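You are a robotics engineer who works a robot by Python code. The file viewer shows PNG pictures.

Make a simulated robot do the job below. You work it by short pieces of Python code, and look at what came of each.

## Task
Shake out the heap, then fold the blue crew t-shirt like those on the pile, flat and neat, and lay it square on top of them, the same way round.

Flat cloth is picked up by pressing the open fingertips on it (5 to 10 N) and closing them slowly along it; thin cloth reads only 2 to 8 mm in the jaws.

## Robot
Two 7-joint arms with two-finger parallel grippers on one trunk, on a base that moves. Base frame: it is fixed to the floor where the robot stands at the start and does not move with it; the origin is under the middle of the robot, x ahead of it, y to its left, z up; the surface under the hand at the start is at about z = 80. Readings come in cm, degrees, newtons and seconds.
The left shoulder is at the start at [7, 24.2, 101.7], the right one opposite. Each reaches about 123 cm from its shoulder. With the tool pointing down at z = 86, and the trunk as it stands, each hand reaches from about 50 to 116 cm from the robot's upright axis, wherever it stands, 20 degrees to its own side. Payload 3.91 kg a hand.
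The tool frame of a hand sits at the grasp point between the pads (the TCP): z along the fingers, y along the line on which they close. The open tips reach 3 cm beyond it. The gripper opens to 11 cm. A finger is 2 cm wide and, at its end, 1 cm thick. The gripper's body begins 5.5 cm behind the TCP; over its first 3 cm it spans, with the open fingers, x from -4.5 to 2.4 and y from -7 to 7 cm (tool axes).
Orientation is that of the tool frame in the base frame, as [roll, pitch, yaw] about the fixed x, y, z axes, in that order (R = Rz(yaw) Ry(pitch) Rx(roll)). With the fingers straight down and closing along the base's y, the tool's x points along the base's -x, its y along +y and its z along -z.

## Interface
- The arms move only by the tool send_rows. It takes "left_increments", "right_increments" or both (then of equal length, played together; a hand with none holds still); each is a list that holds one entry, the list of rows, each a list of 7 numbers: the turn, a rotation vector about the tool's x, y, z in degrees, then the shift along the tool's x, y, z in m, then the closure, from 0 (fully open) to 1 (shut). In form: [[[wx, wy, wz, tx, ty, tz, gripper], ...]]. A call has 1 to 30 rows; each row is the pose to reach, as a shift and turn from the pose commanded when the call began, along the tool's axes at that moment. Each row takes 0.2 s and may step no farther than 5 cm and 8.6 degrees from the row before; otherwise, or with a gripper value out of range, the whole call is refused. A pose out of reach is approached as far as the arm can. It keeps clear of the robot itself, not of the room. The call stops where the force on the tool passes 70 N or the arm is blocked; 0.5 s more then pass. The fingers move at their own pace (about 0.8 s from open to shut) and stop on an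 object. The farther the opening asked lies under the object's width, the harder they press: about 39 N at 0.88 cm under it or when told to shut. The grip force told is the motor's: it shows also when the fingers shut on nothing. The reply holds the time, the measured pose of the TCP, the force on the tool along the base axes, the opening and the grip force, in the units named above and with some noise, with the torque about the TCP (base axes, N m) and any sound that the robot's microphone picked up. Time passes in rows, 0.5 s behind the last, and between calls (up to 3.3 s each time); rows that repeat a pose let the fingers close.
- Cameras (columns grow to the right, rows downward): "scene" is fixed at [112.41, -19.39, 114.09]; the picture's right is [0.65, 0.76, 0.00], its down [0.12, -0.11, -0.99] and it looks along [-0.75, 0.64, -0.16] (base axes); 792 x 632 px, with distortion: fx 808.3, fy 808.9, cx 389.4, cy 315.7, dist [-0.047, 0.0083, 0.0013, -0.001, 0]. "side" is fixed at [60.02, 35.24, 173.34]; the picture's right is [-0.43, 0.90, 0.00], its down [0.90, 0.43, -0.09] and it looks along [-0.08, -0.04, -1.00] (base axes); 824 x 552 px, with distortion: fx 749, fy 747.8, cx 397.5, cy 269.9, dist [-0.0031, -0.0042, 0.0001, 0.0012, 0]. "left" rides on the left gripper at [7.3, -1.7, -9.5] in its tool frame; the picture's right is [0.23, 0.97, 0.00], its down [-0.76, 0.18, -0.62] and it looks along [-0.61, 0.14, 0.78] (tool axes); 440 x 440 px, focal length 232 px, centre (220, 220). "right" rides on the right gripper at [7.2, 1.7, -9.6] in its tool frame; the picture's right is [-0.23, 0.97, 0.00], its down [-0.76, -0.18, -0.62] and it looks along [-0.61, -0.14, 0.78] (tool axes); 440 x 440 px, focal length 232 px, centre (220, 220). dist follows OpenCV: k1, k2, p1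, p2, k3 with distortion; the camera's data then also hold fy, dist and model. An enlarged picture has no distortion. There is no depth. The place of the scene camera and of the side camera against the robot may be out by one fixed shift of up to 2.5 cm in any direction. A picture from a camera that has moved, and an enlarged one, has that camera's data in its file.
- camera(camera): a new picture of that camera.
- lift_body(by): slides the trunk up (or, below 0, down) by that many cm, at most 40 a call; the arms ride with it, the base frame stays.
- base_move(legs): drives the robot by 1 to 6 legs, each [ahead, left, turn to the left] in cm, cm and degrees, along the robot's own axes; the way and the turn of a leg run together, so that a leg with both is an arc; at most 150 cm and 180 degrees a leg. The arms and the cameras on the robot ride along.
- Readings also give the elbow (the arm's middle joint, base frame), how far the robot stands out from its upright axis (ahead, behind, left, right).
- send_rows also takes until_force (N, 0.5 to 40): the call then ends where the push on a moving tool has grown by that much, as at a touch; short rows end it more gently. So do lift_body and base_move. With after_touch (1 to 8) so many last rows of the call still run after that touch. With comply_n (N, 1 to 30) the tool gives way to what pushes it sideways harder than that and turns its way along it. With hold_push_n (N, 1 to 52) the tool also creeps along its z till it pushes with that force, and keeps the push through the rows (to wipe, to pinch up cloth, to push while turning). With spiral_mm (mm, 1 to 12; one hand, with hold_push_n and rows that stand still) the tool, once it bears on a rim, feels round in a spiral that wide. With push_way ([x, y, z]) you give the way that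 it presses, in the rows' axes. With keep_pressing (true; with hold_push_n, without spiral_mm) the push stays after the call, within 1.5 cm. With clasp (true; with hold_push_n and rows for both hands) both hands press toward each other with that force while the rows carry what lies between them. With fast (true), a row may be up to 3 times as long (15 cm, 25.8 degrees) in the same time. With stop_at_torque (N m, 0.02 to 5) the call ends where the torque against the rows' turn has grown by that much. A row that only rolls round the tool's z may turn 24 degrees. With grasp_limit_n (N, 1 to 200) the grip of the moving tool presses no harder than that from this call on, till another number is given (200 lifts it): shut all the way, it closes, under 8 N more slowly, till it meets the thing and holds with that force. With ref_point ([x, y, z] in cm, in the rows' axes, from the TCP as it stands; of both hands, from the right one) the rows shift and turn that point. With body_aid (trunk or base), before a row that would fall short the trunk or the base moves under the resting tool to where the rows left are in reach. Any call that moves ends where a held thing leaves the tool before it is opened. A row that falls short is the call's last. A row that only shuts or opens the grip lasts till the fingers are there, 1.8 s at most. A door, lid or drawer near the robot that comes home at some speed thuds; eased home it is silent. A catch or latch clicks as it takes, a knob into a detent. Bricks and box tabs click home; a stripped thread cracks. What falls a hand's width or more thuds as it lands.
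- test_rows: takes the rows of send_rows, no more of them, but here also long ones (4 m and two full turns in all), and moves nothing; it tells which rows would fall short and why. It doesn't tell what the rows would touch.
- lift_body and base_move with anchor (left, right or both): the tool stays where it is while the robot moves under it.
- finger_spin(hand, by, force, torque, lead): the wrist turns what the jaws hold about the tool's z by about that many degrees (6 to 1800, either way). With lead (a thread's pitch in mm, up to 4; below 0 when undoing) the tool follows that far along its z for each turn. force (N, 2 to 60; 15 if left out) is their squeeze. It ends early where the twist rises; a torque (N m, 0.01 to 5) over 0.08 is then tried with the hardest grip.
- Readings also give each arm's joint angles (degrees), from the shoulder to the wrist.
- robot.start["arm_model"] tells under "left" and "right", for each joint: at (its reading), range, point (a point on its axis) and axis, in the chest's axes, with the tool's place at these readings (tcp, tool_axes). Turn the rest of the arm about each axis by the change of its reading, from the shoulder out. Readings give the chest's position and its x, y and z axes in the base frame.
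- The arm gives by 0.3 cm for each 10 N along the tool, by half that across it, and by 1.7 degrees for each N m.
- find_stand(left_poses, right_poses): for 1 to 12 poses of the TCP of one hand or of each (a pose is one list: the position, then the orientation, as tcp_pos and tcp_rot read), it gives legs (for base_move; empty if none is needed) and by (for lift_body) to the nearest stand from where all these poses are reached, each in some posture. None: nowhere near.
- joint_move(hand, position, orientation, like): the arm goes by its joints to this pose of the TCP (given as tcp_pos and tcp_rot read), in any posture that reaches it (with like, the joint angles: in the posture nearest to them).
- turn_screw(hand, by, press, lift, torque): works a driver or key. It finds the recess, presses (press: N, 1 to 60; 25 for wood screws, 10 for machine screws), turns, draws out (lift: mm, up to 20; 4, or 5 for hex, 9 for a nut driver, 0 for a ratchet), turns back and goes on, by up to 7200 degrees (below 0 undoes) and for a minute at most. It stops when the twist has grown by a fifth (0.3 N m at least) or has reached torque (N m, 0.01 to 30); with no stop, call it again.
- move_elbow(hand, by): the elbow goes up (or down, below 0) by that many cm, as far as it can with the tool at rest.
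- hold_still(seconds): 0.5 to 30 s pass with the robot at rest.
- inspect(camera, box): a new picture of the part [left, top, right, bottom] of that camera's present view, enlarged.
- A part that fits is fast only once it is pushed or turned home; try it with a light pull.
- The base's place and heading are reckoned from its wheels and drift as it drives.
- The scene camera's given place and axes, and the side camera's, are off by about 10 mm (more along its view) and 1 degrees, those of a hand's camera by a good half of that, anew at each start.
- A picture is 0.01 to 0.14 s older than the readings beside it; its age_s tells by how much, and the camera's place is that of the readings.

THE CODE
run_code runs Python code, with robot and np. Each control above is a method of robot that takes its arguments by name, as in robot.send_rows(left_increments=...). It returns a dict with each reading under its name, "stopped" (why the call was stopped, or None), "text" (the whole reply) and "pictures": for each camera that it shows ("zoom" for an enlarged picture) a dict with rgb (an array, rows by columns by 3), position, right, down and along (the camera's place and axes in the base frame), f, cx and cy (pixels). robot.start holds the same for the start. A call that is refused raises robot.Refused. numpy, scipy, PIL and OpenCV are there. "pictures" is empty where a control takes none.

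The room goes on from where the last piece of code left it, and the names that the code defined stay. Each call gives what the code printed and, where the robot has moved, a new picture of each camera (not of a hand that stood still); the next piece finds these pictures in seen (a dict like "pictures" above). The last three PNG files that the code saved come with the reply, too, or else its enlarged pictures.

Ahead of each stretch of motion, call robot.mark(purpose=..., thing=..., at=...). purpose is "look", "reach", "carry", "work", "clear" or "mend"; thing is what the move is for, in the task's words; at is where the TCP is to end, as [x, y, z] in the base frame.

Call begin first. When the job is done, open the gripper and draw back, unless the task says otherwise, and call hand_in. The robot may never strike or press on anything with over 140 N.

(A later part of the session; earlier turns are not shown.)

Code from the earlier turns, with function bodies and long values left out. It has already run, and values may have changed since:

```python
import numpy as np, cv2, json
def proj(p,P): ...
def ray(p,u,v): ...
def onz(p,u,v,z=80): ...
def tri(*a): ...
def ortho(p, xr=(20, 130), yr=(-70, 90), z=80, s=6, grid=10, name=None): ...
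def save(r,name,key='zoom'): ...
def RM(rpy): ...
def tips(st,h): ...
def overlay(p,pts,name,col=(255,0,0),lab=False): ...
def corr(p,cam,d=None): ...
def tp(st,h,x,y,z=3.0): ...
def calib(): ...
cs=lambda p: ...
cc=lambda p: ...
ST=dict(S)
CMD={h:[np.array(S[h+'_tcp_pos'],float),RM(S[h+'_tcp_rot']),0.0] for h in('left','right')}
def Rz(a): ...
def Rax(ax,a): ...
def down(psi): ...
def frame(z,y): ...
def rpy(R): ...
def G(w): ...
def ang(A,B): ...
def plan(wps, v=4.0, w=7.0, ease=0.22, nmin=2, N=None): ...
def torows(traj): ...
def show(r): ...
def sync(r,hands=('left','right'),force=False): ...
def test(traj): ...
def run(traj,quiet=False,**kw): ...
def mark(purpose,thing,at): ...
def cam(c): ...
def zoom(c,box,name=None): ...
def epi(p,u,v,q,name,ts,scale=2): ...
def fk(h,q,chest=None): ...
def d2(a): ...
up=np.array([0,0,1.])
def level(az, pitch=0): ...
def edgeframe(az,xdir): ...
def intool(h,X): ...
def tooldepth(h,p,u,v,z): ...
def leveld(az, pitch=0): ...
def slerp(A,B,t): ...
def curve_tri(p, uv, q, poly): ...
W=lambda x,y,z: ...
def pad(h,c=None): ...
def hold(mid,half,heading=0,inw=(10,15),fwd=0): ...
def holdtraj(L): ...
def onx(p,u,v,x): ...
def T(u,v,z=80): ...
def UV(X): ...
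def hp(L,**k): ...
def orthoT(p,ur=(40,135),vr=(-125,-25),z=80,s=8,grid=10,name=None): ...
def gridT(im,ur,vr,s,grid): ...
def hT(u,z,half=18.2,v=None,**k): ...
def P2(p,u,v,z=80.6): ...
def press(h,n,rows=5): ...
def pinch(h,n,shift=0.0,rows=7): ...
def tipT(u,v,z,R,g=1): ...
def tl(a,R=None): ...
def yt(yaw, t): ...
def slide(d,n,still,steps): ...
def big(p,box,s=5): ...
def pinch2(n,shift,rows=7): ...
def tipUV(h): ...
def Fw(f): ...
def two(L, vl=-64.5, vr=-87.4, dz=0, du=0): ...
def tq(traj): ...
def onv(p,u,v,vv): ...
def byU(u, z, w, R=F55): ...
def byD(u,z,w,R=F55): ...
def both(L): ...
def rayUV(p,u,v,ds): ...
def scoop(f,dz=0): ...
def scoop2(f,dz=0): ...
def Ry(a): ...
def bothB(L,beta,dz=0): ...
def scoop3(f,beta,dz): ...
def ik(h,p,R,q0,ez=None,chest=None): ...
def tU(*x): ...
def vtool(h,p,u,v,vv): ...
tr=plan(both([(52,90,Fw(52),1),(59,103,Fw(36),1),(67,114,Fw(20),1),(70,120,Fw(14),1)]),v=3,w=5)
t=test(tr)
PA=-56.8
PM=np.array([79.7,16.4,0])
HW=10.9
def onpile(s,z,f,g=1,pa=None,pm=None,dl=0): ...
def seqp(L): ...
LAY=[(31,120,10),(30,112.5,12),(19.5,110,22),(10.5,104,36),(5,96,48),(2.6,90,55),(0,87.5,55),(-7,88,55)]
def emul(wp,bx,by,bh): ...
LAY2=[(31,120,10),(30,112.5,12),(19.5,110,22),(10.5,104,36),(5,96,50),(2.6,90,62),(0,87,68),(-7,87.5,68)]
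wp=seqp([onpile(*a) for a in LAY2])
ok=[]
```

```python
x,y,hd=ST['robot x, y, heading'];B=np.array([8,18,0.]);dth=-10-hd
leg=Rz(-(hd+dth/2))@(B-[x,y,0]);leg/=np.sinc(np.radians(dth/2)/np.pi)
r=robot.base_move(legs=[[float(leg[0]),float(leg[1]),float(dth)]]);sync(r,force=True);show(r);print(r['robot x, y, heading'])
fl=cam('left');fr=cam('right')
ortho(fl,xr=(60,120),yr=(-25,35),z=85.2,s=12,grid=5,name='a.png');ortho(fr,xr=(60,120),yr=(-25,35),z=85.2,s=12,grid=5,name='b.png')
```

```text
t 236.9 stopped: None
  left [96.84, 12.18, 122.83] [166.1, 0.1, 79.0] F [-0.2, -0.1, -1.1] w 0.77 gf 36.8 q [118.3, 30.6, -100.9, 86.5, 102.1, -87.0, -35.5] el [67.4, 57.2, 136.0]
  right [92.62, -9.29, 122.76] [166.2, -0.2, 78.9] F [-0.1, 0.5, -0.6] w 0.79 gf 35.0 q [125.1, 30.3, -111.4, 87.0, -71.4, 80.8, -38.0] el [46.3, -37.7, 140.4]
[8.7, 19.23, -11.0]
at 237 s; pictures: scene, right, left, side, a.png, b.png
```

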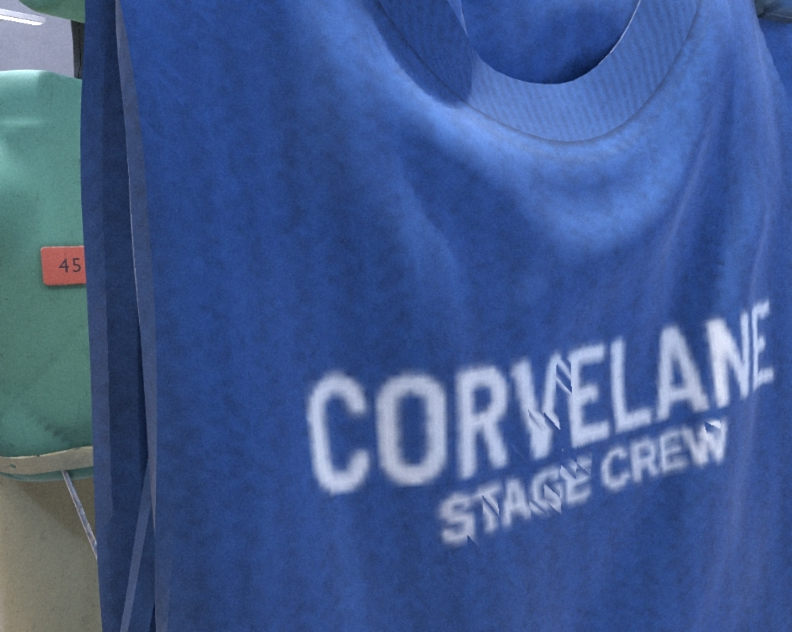

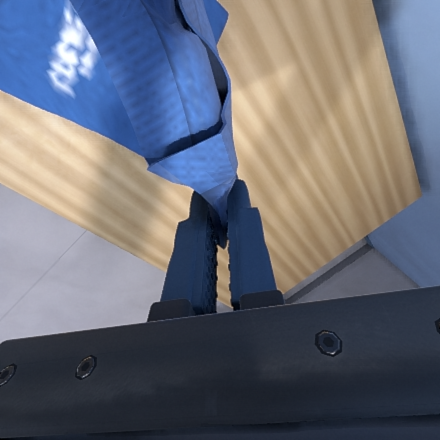

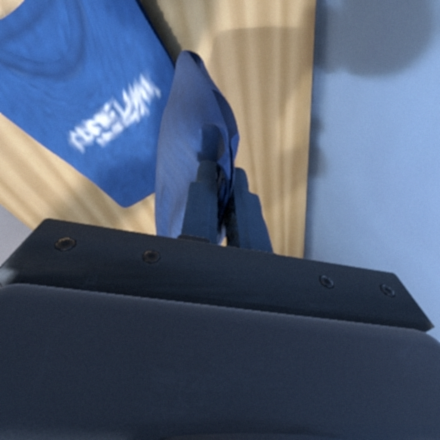

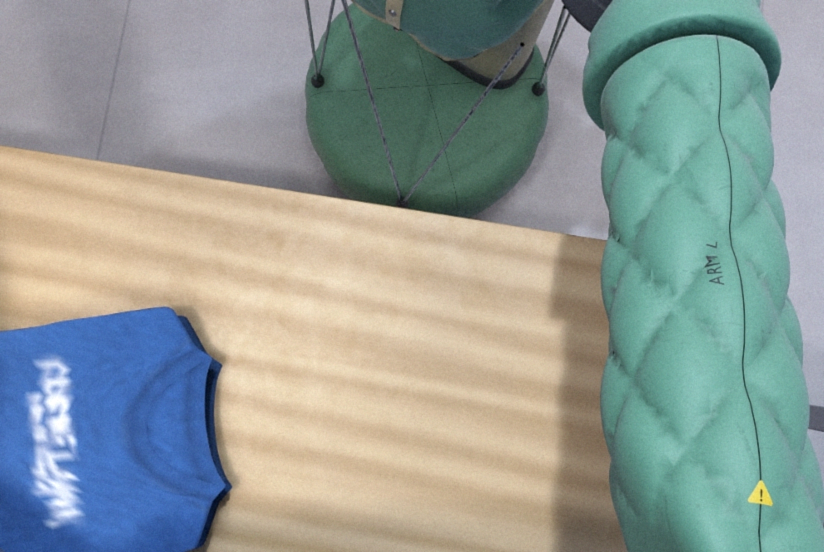

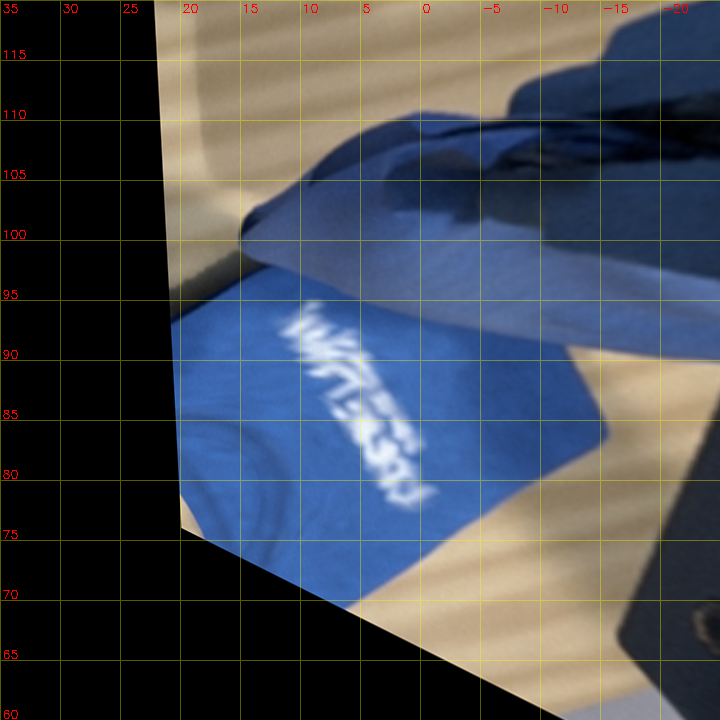

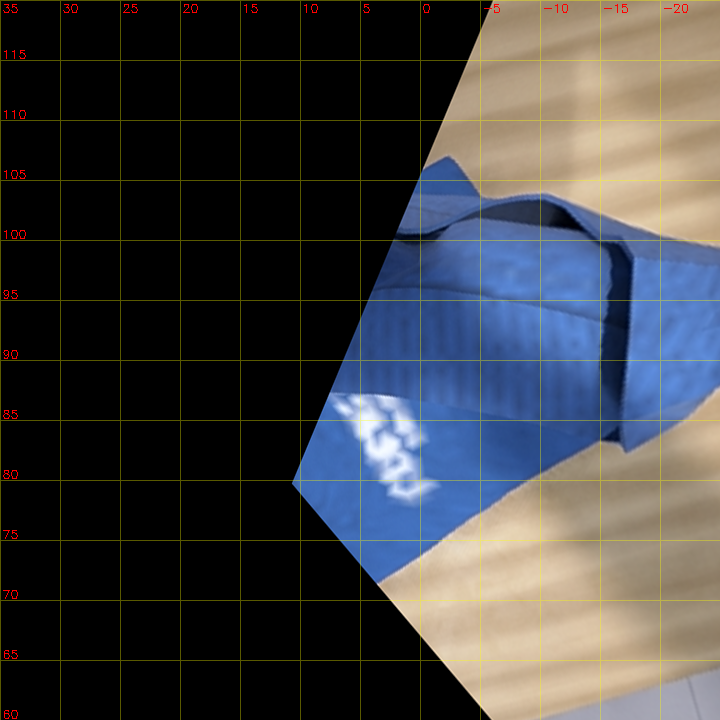

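```python
print(CMD)
print(PA,PM,HW,LAY2)
from PIL import Image
ps={c:cam(c) for c in ['scene','side','left','right']}
Image.fromarray(ps['scene']['rgb']).save('a.png')
Image.fromarray(ps['side']['rgb']).save('b.png')
Image.fromarray(np.hstack([ps['left']['rgb'],ps['right']['rgb']])).resize((1760,880)).save('c.png')
```

```text
{'left': [array([ 96.84,  12.18, 122.83]), array([[ 0.19,  0.95,  0.24],
       [ 0.98, -0.18, -0.05],
       [-0.  ,  0.24, -0.97]]), 1.0], 'right': [array([ 92.62,  -9.29, 122.76]), array([[ 0.19,  0.95,  0.23],
       [ 0.98, -0.19, -0.04],
       [ 0.  ,  0.24, -0.97]]), 1.0]}
-56.8 [79.7 16.4  0. ] 10.9 [(31, 120, 10), (30, 112.5, 12), (19.5, 110, 22), (10.5, 104, 36), (5, 96, 50), (2.6, 90, 62), (0, 87, 68), (-7, 87.5, 68)]
at 237 s; pictures: a.png, b.png, c.png
```

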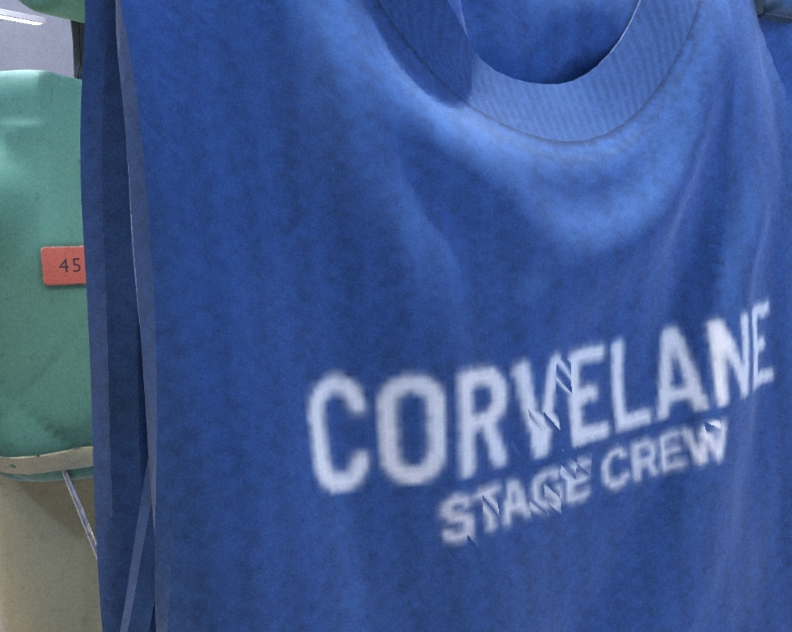

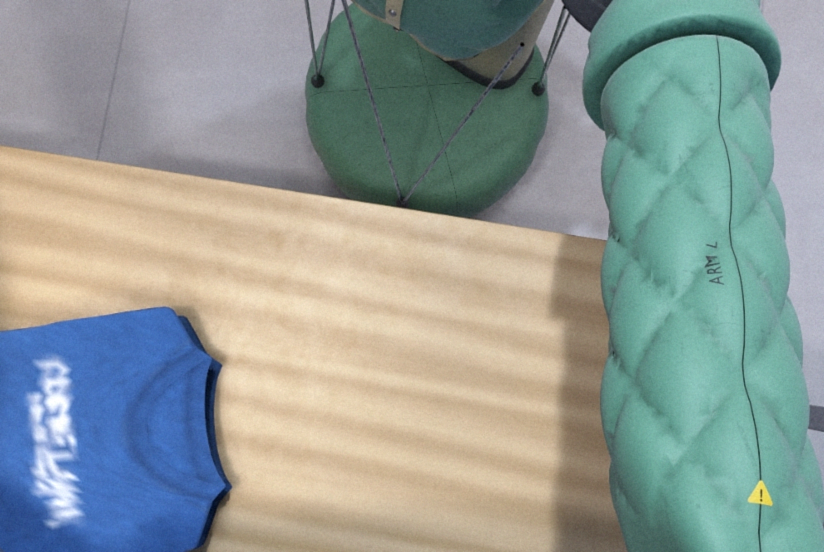

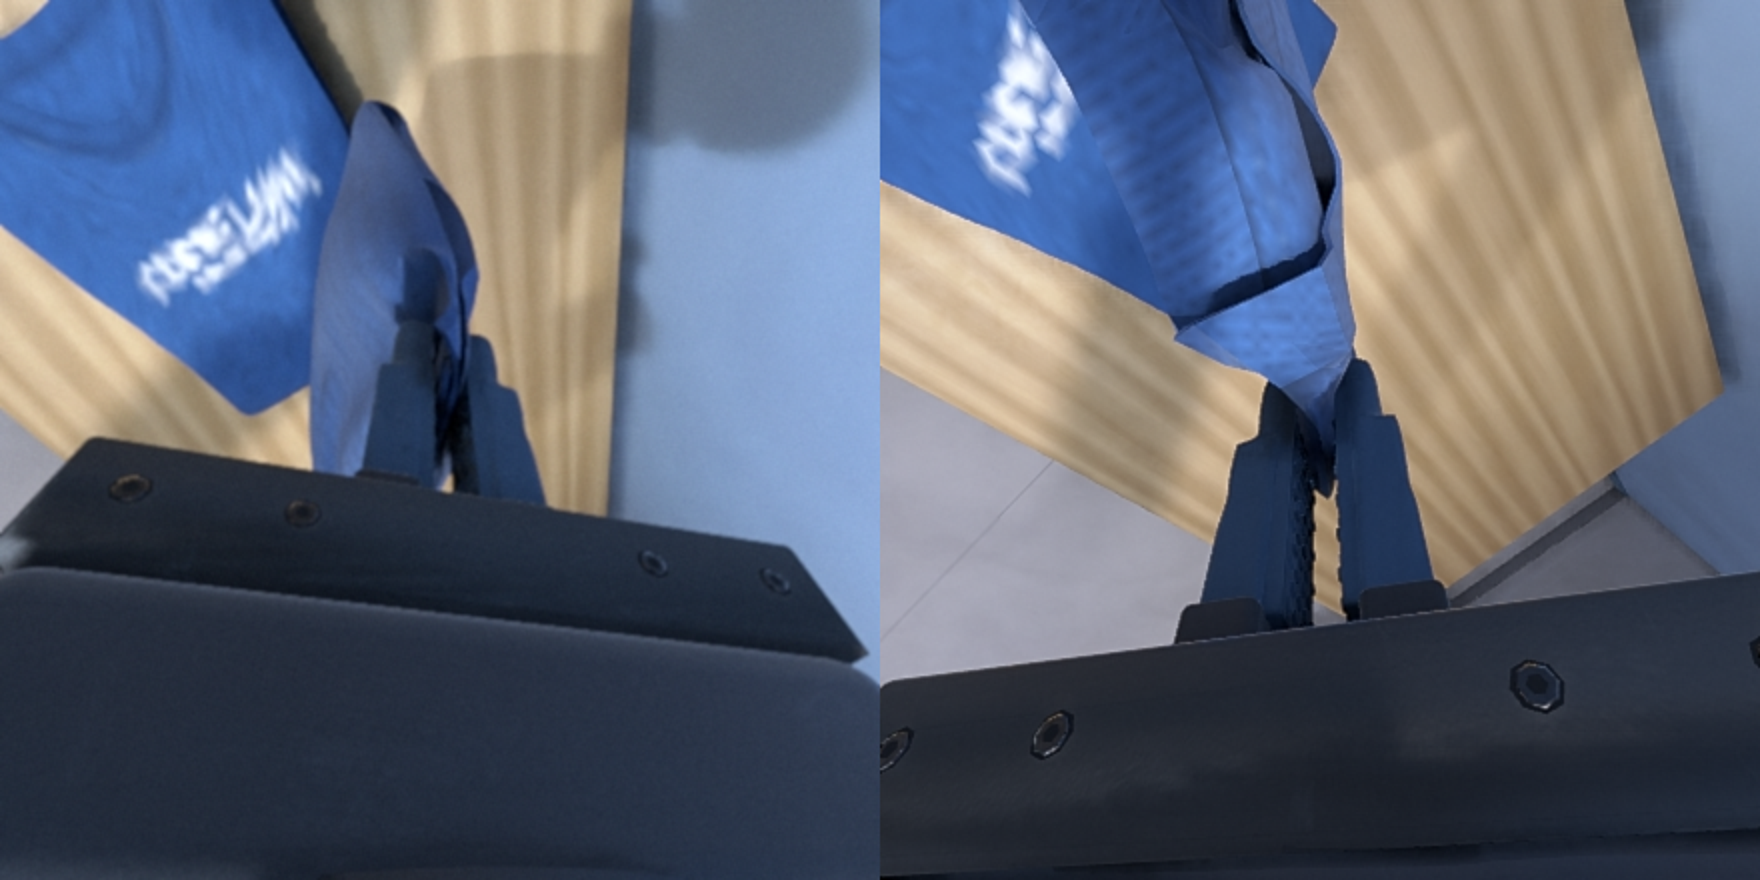

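```python
PM=np.array([79.4,15.9,0.]);PA=-57.2
tr=plan(seqp([onpile(32,120,10),onpile(31,114,12)]),v=2.6,w=5.0,ease=0.3)
t=test(tr)
if 'every row' in t['text']:
    mark('carry','blue crew t-shirt',onpile(0,87,68)['right'][0])
    r=run(tr)
```

```text
19 rows: every row is in reach
t 242.2 stopped: None
  left [105.14, -3.69, 116.87] [168.4, -0.1, 32.9] F [-0.1, 0.0, -0.7] w 0.76 gf 36.7 q [107.2, 13.0, -94.8, 60.0, 104.1, -85.5, -88.9] el [72.5, 40.1, 129.1]
  right [86.77, -15.41, 117.0] [168.3, -0.1, 33.0] F [0.1, 0.3, -0.9] w 0.77 gf 34.6 q [129.1, 34.3, -120.5, 95.3, -71.3, 83.2, 7.8] el [42.5, -40.6, 141.5]
at 242 s; pictures: scene, right, left, side
```

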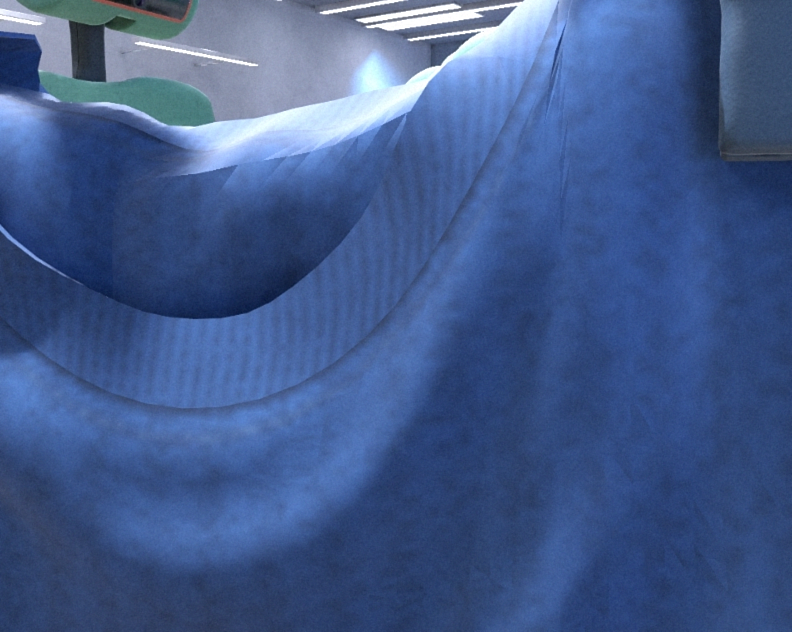

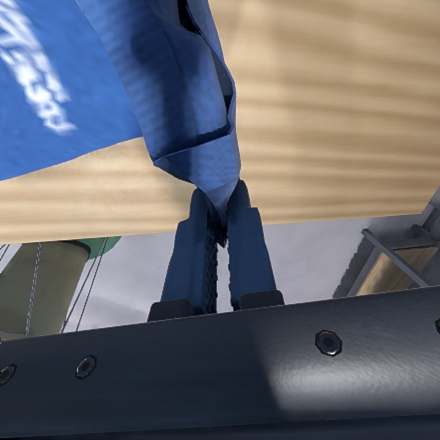

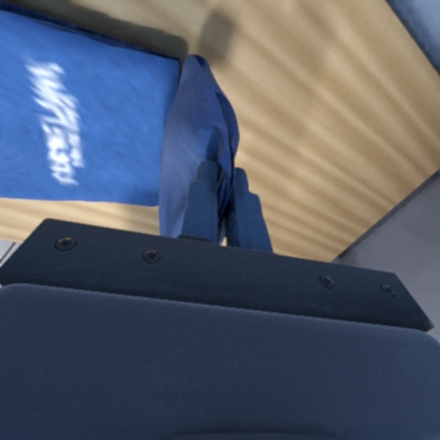

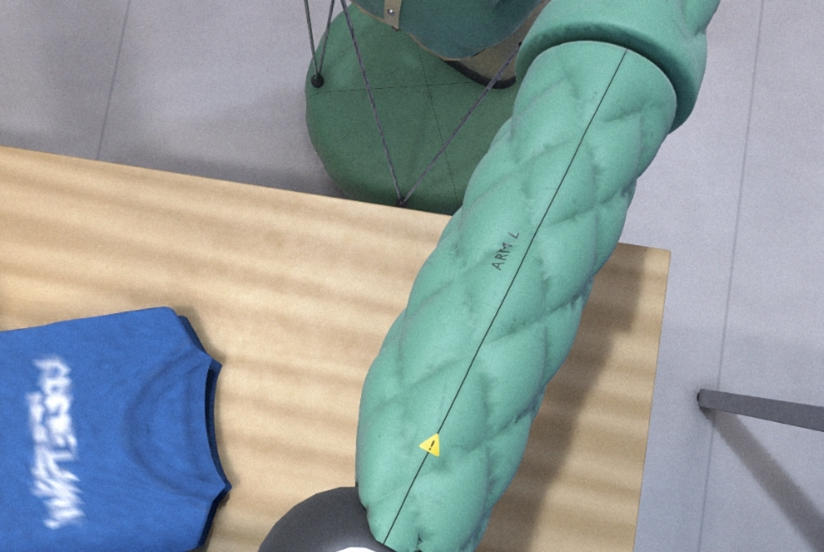

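```python
zl=zoom('left',[110,0,270,160],'a.png');zr=zoom('right',[60,0,280,220],'b.png')
pl=cam('left');pr=cam('right')
def SL(P,pa=None,pm=None):
    pa=PA if pa is None else pa;pm=PM if pm is None else pm
    P=np.array(P,float);return np.array([(P-pm)@d2(pa),(P-pm)@d2(pa+90),P[2]]).round(2)
def orthoP(p,sr=(-12,42),lr=(-24,24),z=85.2,s=16,name=None):
    # up = -s (collar up), right = +l
    H=int((sr[1]-sr[0])*s);W=int((lr[1]-lr[0])*s)
    S,L=np.meshgrid(sr[0]+np.arange(H)/s,lr[0]+np.arange(W)/s,indexing='ij')
    P=PM[None]+S.reshape(-1,1)*d2(PA)+L.reshape(-1,1)*d2(PA+90)+z*up
    uv=proj(p,P).astype(np.float32)
    im=np.ascontiguousarray(cv2.remap(np.ascontiguousarray(p['rgb']),uv[:,0].reshape(H,W),uv[:,1].reshape(H,W),cv2.INTER_CUBIC))
    ov=im.copy()
    for a in range(int(np.ceil(sr[0]/5)*5),int(sr[1])+1,5):
        r_=int((a-sr[0])*s);cv2.line(ov,(0,r_),(W,r_),(255,255,0),1);[cv2.putText(x,str(a),(2,r_-2),0,0.45,(255,0,0),1) for x in(im,ov)]
    for a in range(int(np.ceil(lr[0]/5)*5),int(lr[1])+1,5):
        c=int((a-lr[0])*s);cv2.line(ov,(c,0),(c,H),(255,255,0),1);[cv2.putText(x,str(a),(c+2,12),0,0.45,(255,0,0),1) for x in(im,ov)]
    im=cv2.addWeighted(im,0.7,ov,0.3,0)
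    if name: Image.fromarray(im).save(name)
    return im
ps=cam('side')
Image.fromarray(np.hstack([orthoP(pl,s=13),orthoP(pr,s=13),orthoP(ps,s=13)])).save('c.png')
print(zl['rgb'].shape,zr['rgb'].shape)
```

```text
(440, 440, 3) (440, 440, 3)
at 243 s; pictures: a.png, b.png, c.png
```

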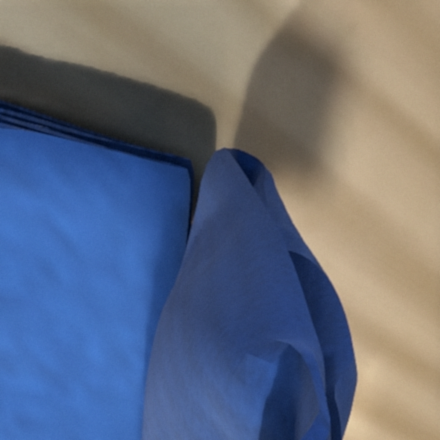

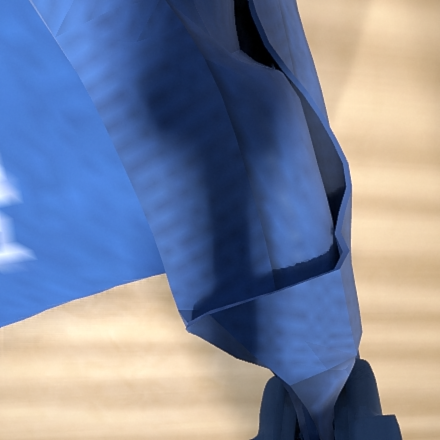

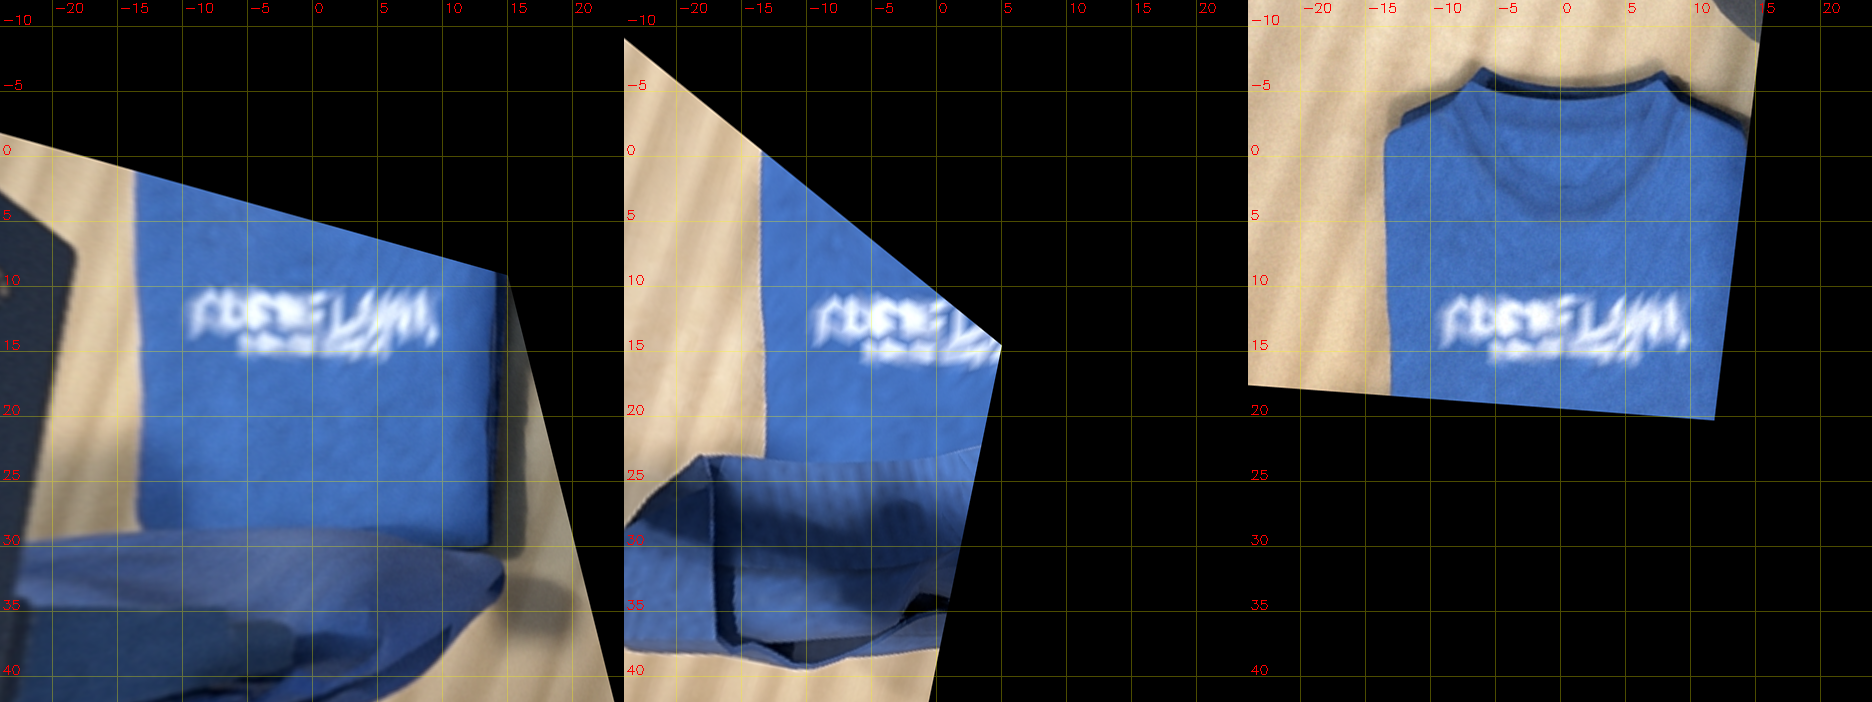

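```python
W=[onpile(29.5,112.5,13,dl=-0.5),onpile(21.5,109.5,22,dl=-0.4),onpile(13.3,103.7,36,dl=-0.2),onpile(7.5,97,48,dl=0),onpile(5.3,94,54,dl=0.1)]
tr=plan(seqp(W),v=1.7,w=4.0,ease=0.2)
t=test(tr)
if 'every row' in t['text']:
    r=run(tr)
    pl=cam('left');pr=cam('right');ps=cam('side')
    Image.fromarray(np.hstack([orthoP(pl,s=13,z=86),orthoP(pr,s=13,z=86),orthoP(ps,s=13,z=86)])).save('c.png')
```

```text
27 rows: every row is in reach
t 249.3 stopped: None
  left [90.27, 19.41, 95.77] [126.1, 0.0, 32.9] F [-0.5, -0.2, -0.6] w 0.76 gf 36.2 q [88.8, 57.0, -95.1, 116.3, 66.0, -33.2, -64.9] el [60.8, 77.7, 112.5]
  right [72.01, 7.71, 95.76] [126.0, 0.0, 33.0] F [0.3, 0.3, -0.7] w 0.77 gf 34.4 q [126.9, 1.1, -131.2, 120.6, -98.5, 88.5, 65.8] el [55.5, -12.9, 144.1]
at 250 s; pictures: scene, right, left, side, c.png
```

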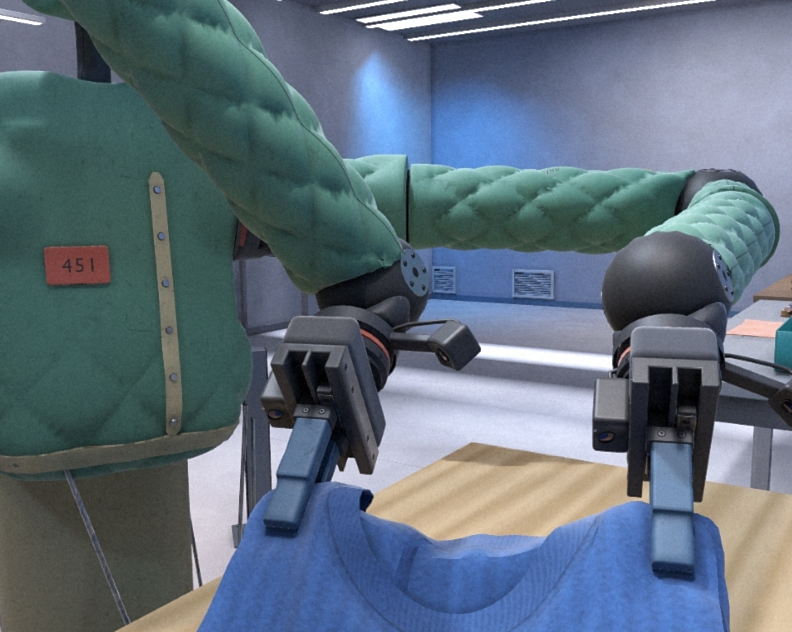

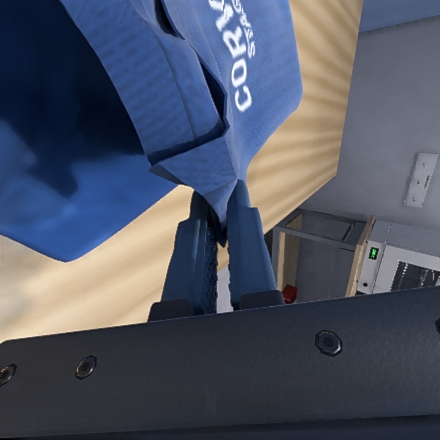

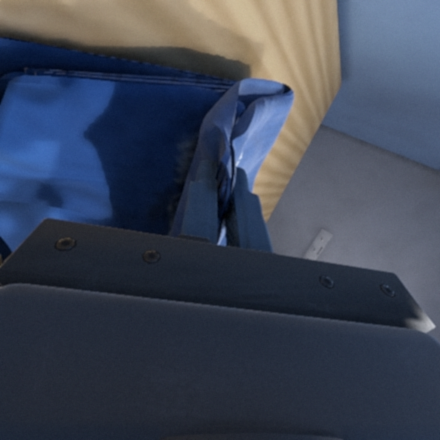

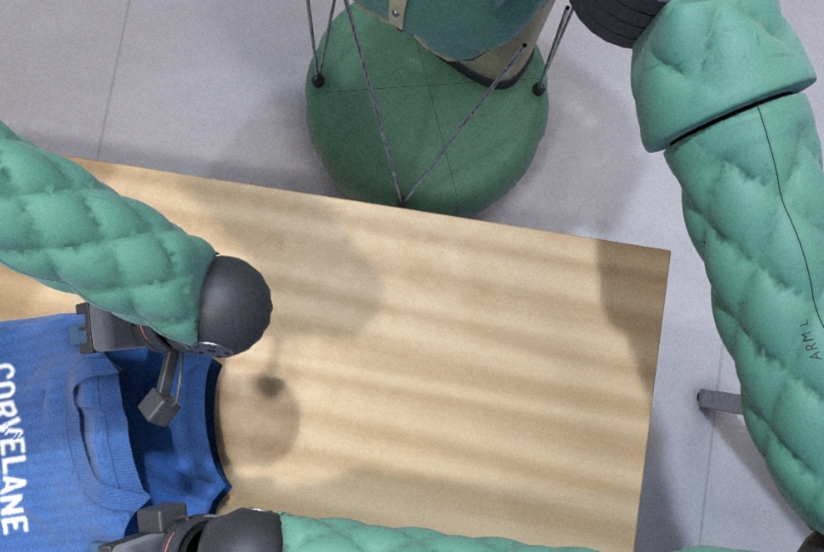

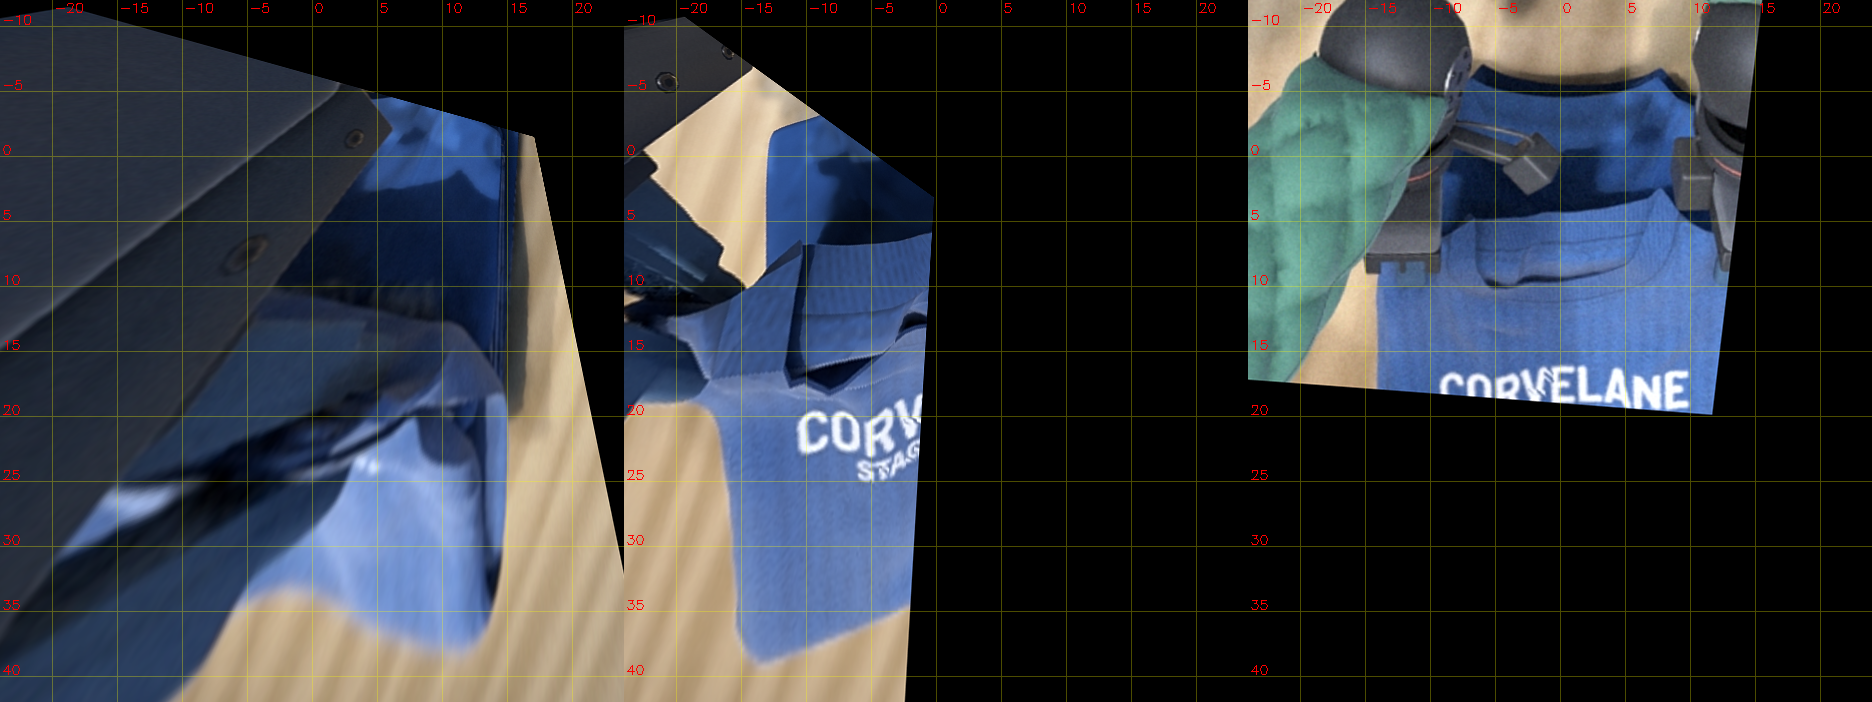

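```python
print(SL(pl['position']),SL(pr['position']))
zl=zoom('left',[180,50,320,190]);zr=zoom('right',[190,0,350,160]);zs=zoom('scene',[200,420,792,632])
Image.fromarray(np.hstack([zl['rgb'],zr['rgb']])).resize((1760,880),Image.BICUBIC).save('a.png')
Image.fromarray(zs['rgb']).save('b.png')
zd=zoom('side',[0,280,280,552],'c.png')
for z in(86,87,88,89):
    print(z,SL(onz(pl,293,92,z)),SL(onz(pr,302,99,z)),SL(onz(pl,283,135,z)),SL(onz(pr,289,2,z)))
```

```text
[ -6.56  18.1  100.28] [ -2.94  -3.65 101.81]
86 [36.1  13.41 86.  ] [ 38.72 -14.68  86.  ] [39.95  5.64 86.  ] [34.71 -2.25 86.  ]
87 [33.12 13.74 87.  ] [ 36.09 -13.98  87.  ] [36.69  6.51 87.  ] [32.33 -2.34 87.  ]
88 [30.13 14.07 88.  ] [ 33.45 -13.28  88.  ] [33.43  7.38 88.  ] [29.95 -2.43 88.  ]
89 [27.14 14.39 89.  ] [ 30.82 -12.58  89.  ] [30.18  8.26 89.  ] [27.57 -2.51 89.  ]
at 250 s; pictures: a.png, b.png, c.png
```

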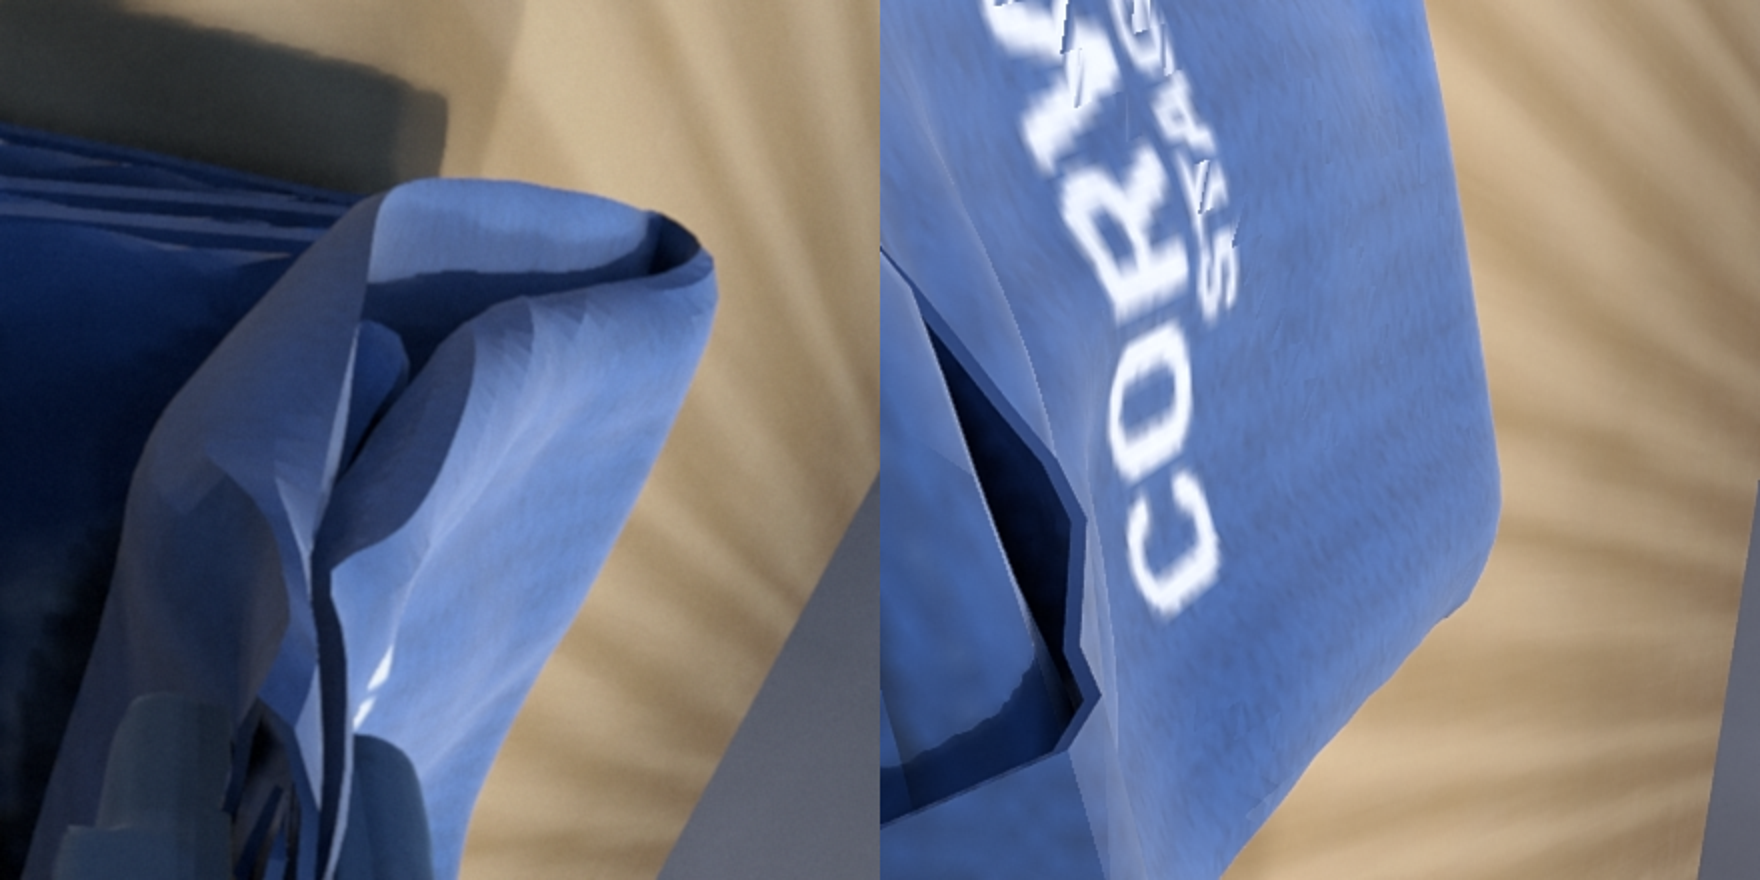

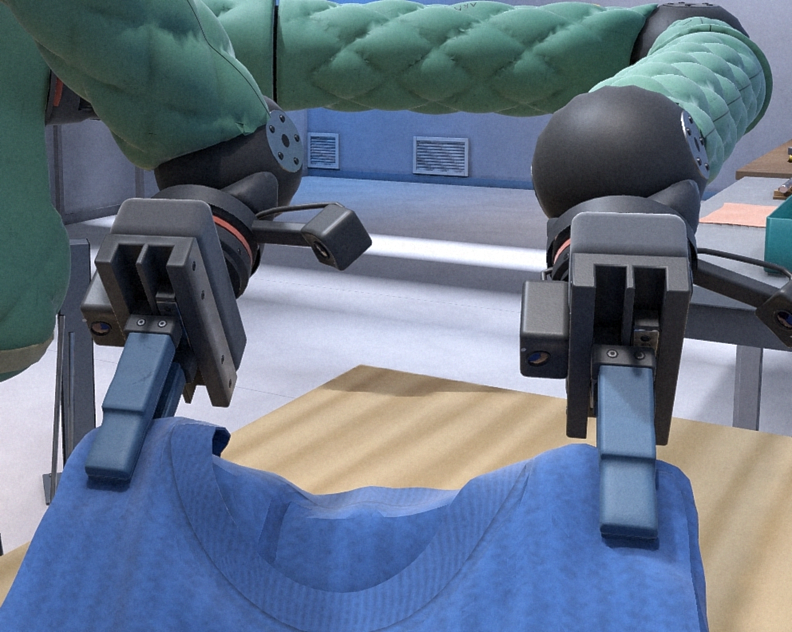

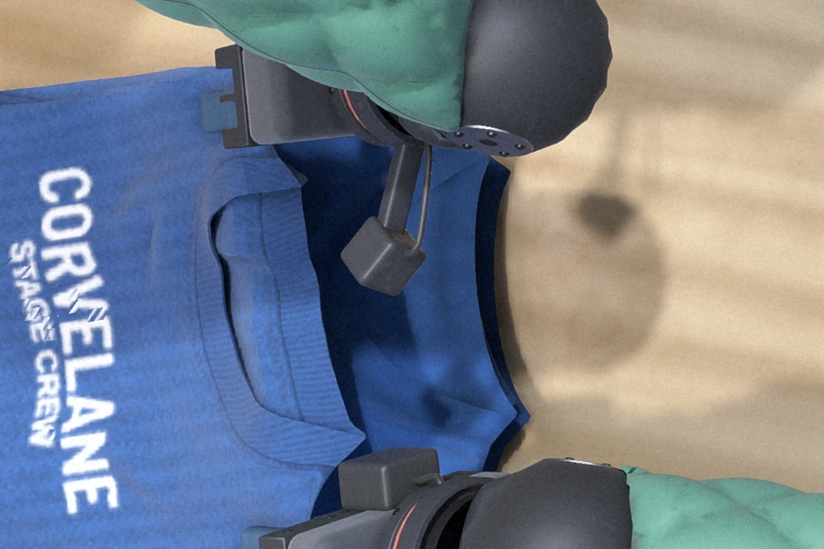

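```python
print('shadow',SL(onz(zl,447/2,97/2,80)),SL(onz(zl,400/2,85/2,80)))
pr=cam('right')
X,e=tri((pr,150,171),(zd,306,181));print('near neck pt',SL(X),e)
X,e=tri((zs,224,455),(zd,306,181));print('near neck pt',SL(X),e)
# print ends from side + right cam
X,e=tri((zr,(1165-880)/2,615/2),(zd,62,167));print('C',SL(X),e)
for z in(88,90,92,94):
    print(z,'neckN',SL(onz(zd,306,181,z)),'neckF',SL(onz(zd,366,435,z)),'mid',SL(onz(zd,321,300,z)),'edge',SL(onz(zd,0,92,z)),SL(onz(zd,200,68,z)))
Image.fromarray(pr['rgb']).resize((1100,1100),Image.BICUBIC).save('a.png')
```

```text
shadow [30.87 15.35 80.  ] [28.53 15.44 80.  ]
near neck pt [ 1.24 -6.77 94.74] [np.float64(0.05793302919705319), np.float64(0.057933029197056625)]
near neck pt [ 1.28 -6.86 94.52] [np.float64(0.06903236726146963), np.float64(0.0690323672614772)]
C [16.65 -9.38 88.71] [np.float64(0.15975937407333438), np.float64(0.15975937407333624)]
88 neckN [ 3.7  -6.82 88.  ] neckF [ 1.67  7.3  88.  ] mid [ 3.46 -0.24 88.  ] edge [ 20.24 -13.84  88.  ] [  9.03 -13.8   88.  ]
90 neckN [ 2.95 -6.81 90.  ] neckF [ 0.97  6.98 90.  ] mid [ 2.72 -0.39 90.  ] edge [ 19.1  -13.66  90.  ] [  8.15 -13.62  90.  ]
92 neckN [ 2.2  -6.81 92.  ] neckF [ 0.27  6.65 92.  ] mid [ 1.97 -0.53 92.  ] edge [ 17.96 -13.49  92.  ] [  7.28 -13.45  92.  ]
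94 neckN [ 1.46 -6.8  94.  ] neckF [-0.43  6.32 94.  ] mid [ 1.23 -0.68 94.  ] edge [ 16.82 -13.31  94.  ] [  6.41 -13.27  94.  ]
at 250 s; pictures: a.png
```

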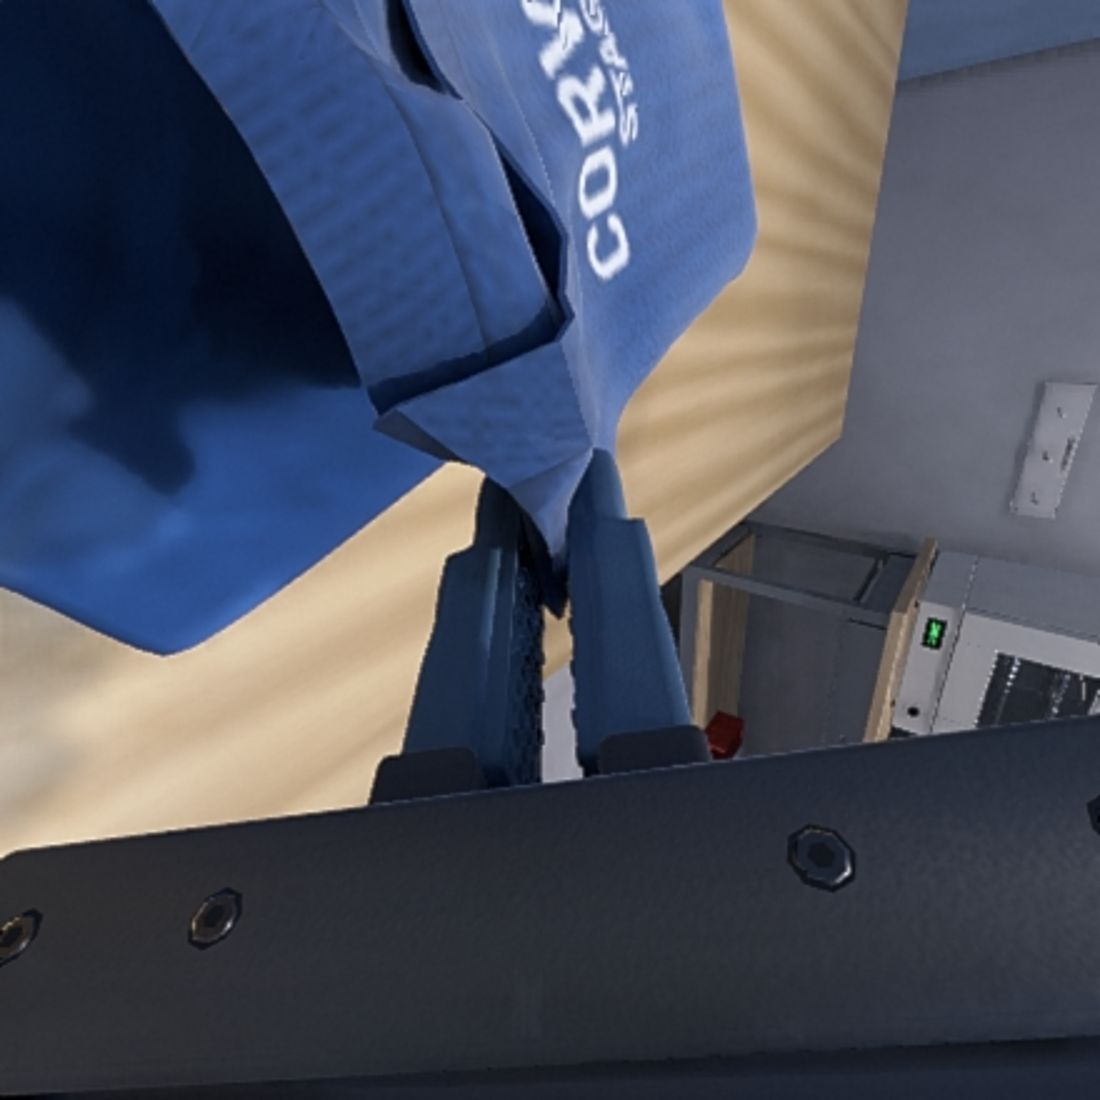

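```python
W=[onpile(1.8,91,61,dl=0.15),onpile(0.3,88.8,66,dl=0.2),onpile(-0.2,87.0,68,dl=0.2)]
tr=plan(seqp(W),v=1.1,w=3.0,ease=0.25)
t=test(tr)
if 'every row' in t['text']:
    r=run(tr)
    pl=cam('left');pr=cam('right');zd=zoom('side',[0,280,280,552],'b.png')
    Image.fromarray(np.hstack([orthoP(pl,s=13,z=87),orthoP(pr,s=13,z=87),orthoP(zd,s=13,z=87)])).save('c.png')
```

```text
12 rows: every row is in reach
t 252.2 stopped: None
  left [87.18, 24.5, 88.23] [112.2, 0.0, 32.7] F [-1.0, 2.2, 2.9] w 0.76 gf 36.3 q [69.4, 64.4, -86.2, 119.5, 40.9, -16.6, -54.1] el [54.2, 82.9, 104.5]
  right [68.9, 12.65, 88.17] [111.9, -0.1, 32.9] F [0.3, 0.5, 1.4] w 0.77 gf 34.3 q [118.2, -11.2, -134.0, 117.4, -101.1, 101.3, 77.8] el [60.4, -2.4, 136.2]
at 252 s; pictures: scene, right, left, side, b.png, c.png
```

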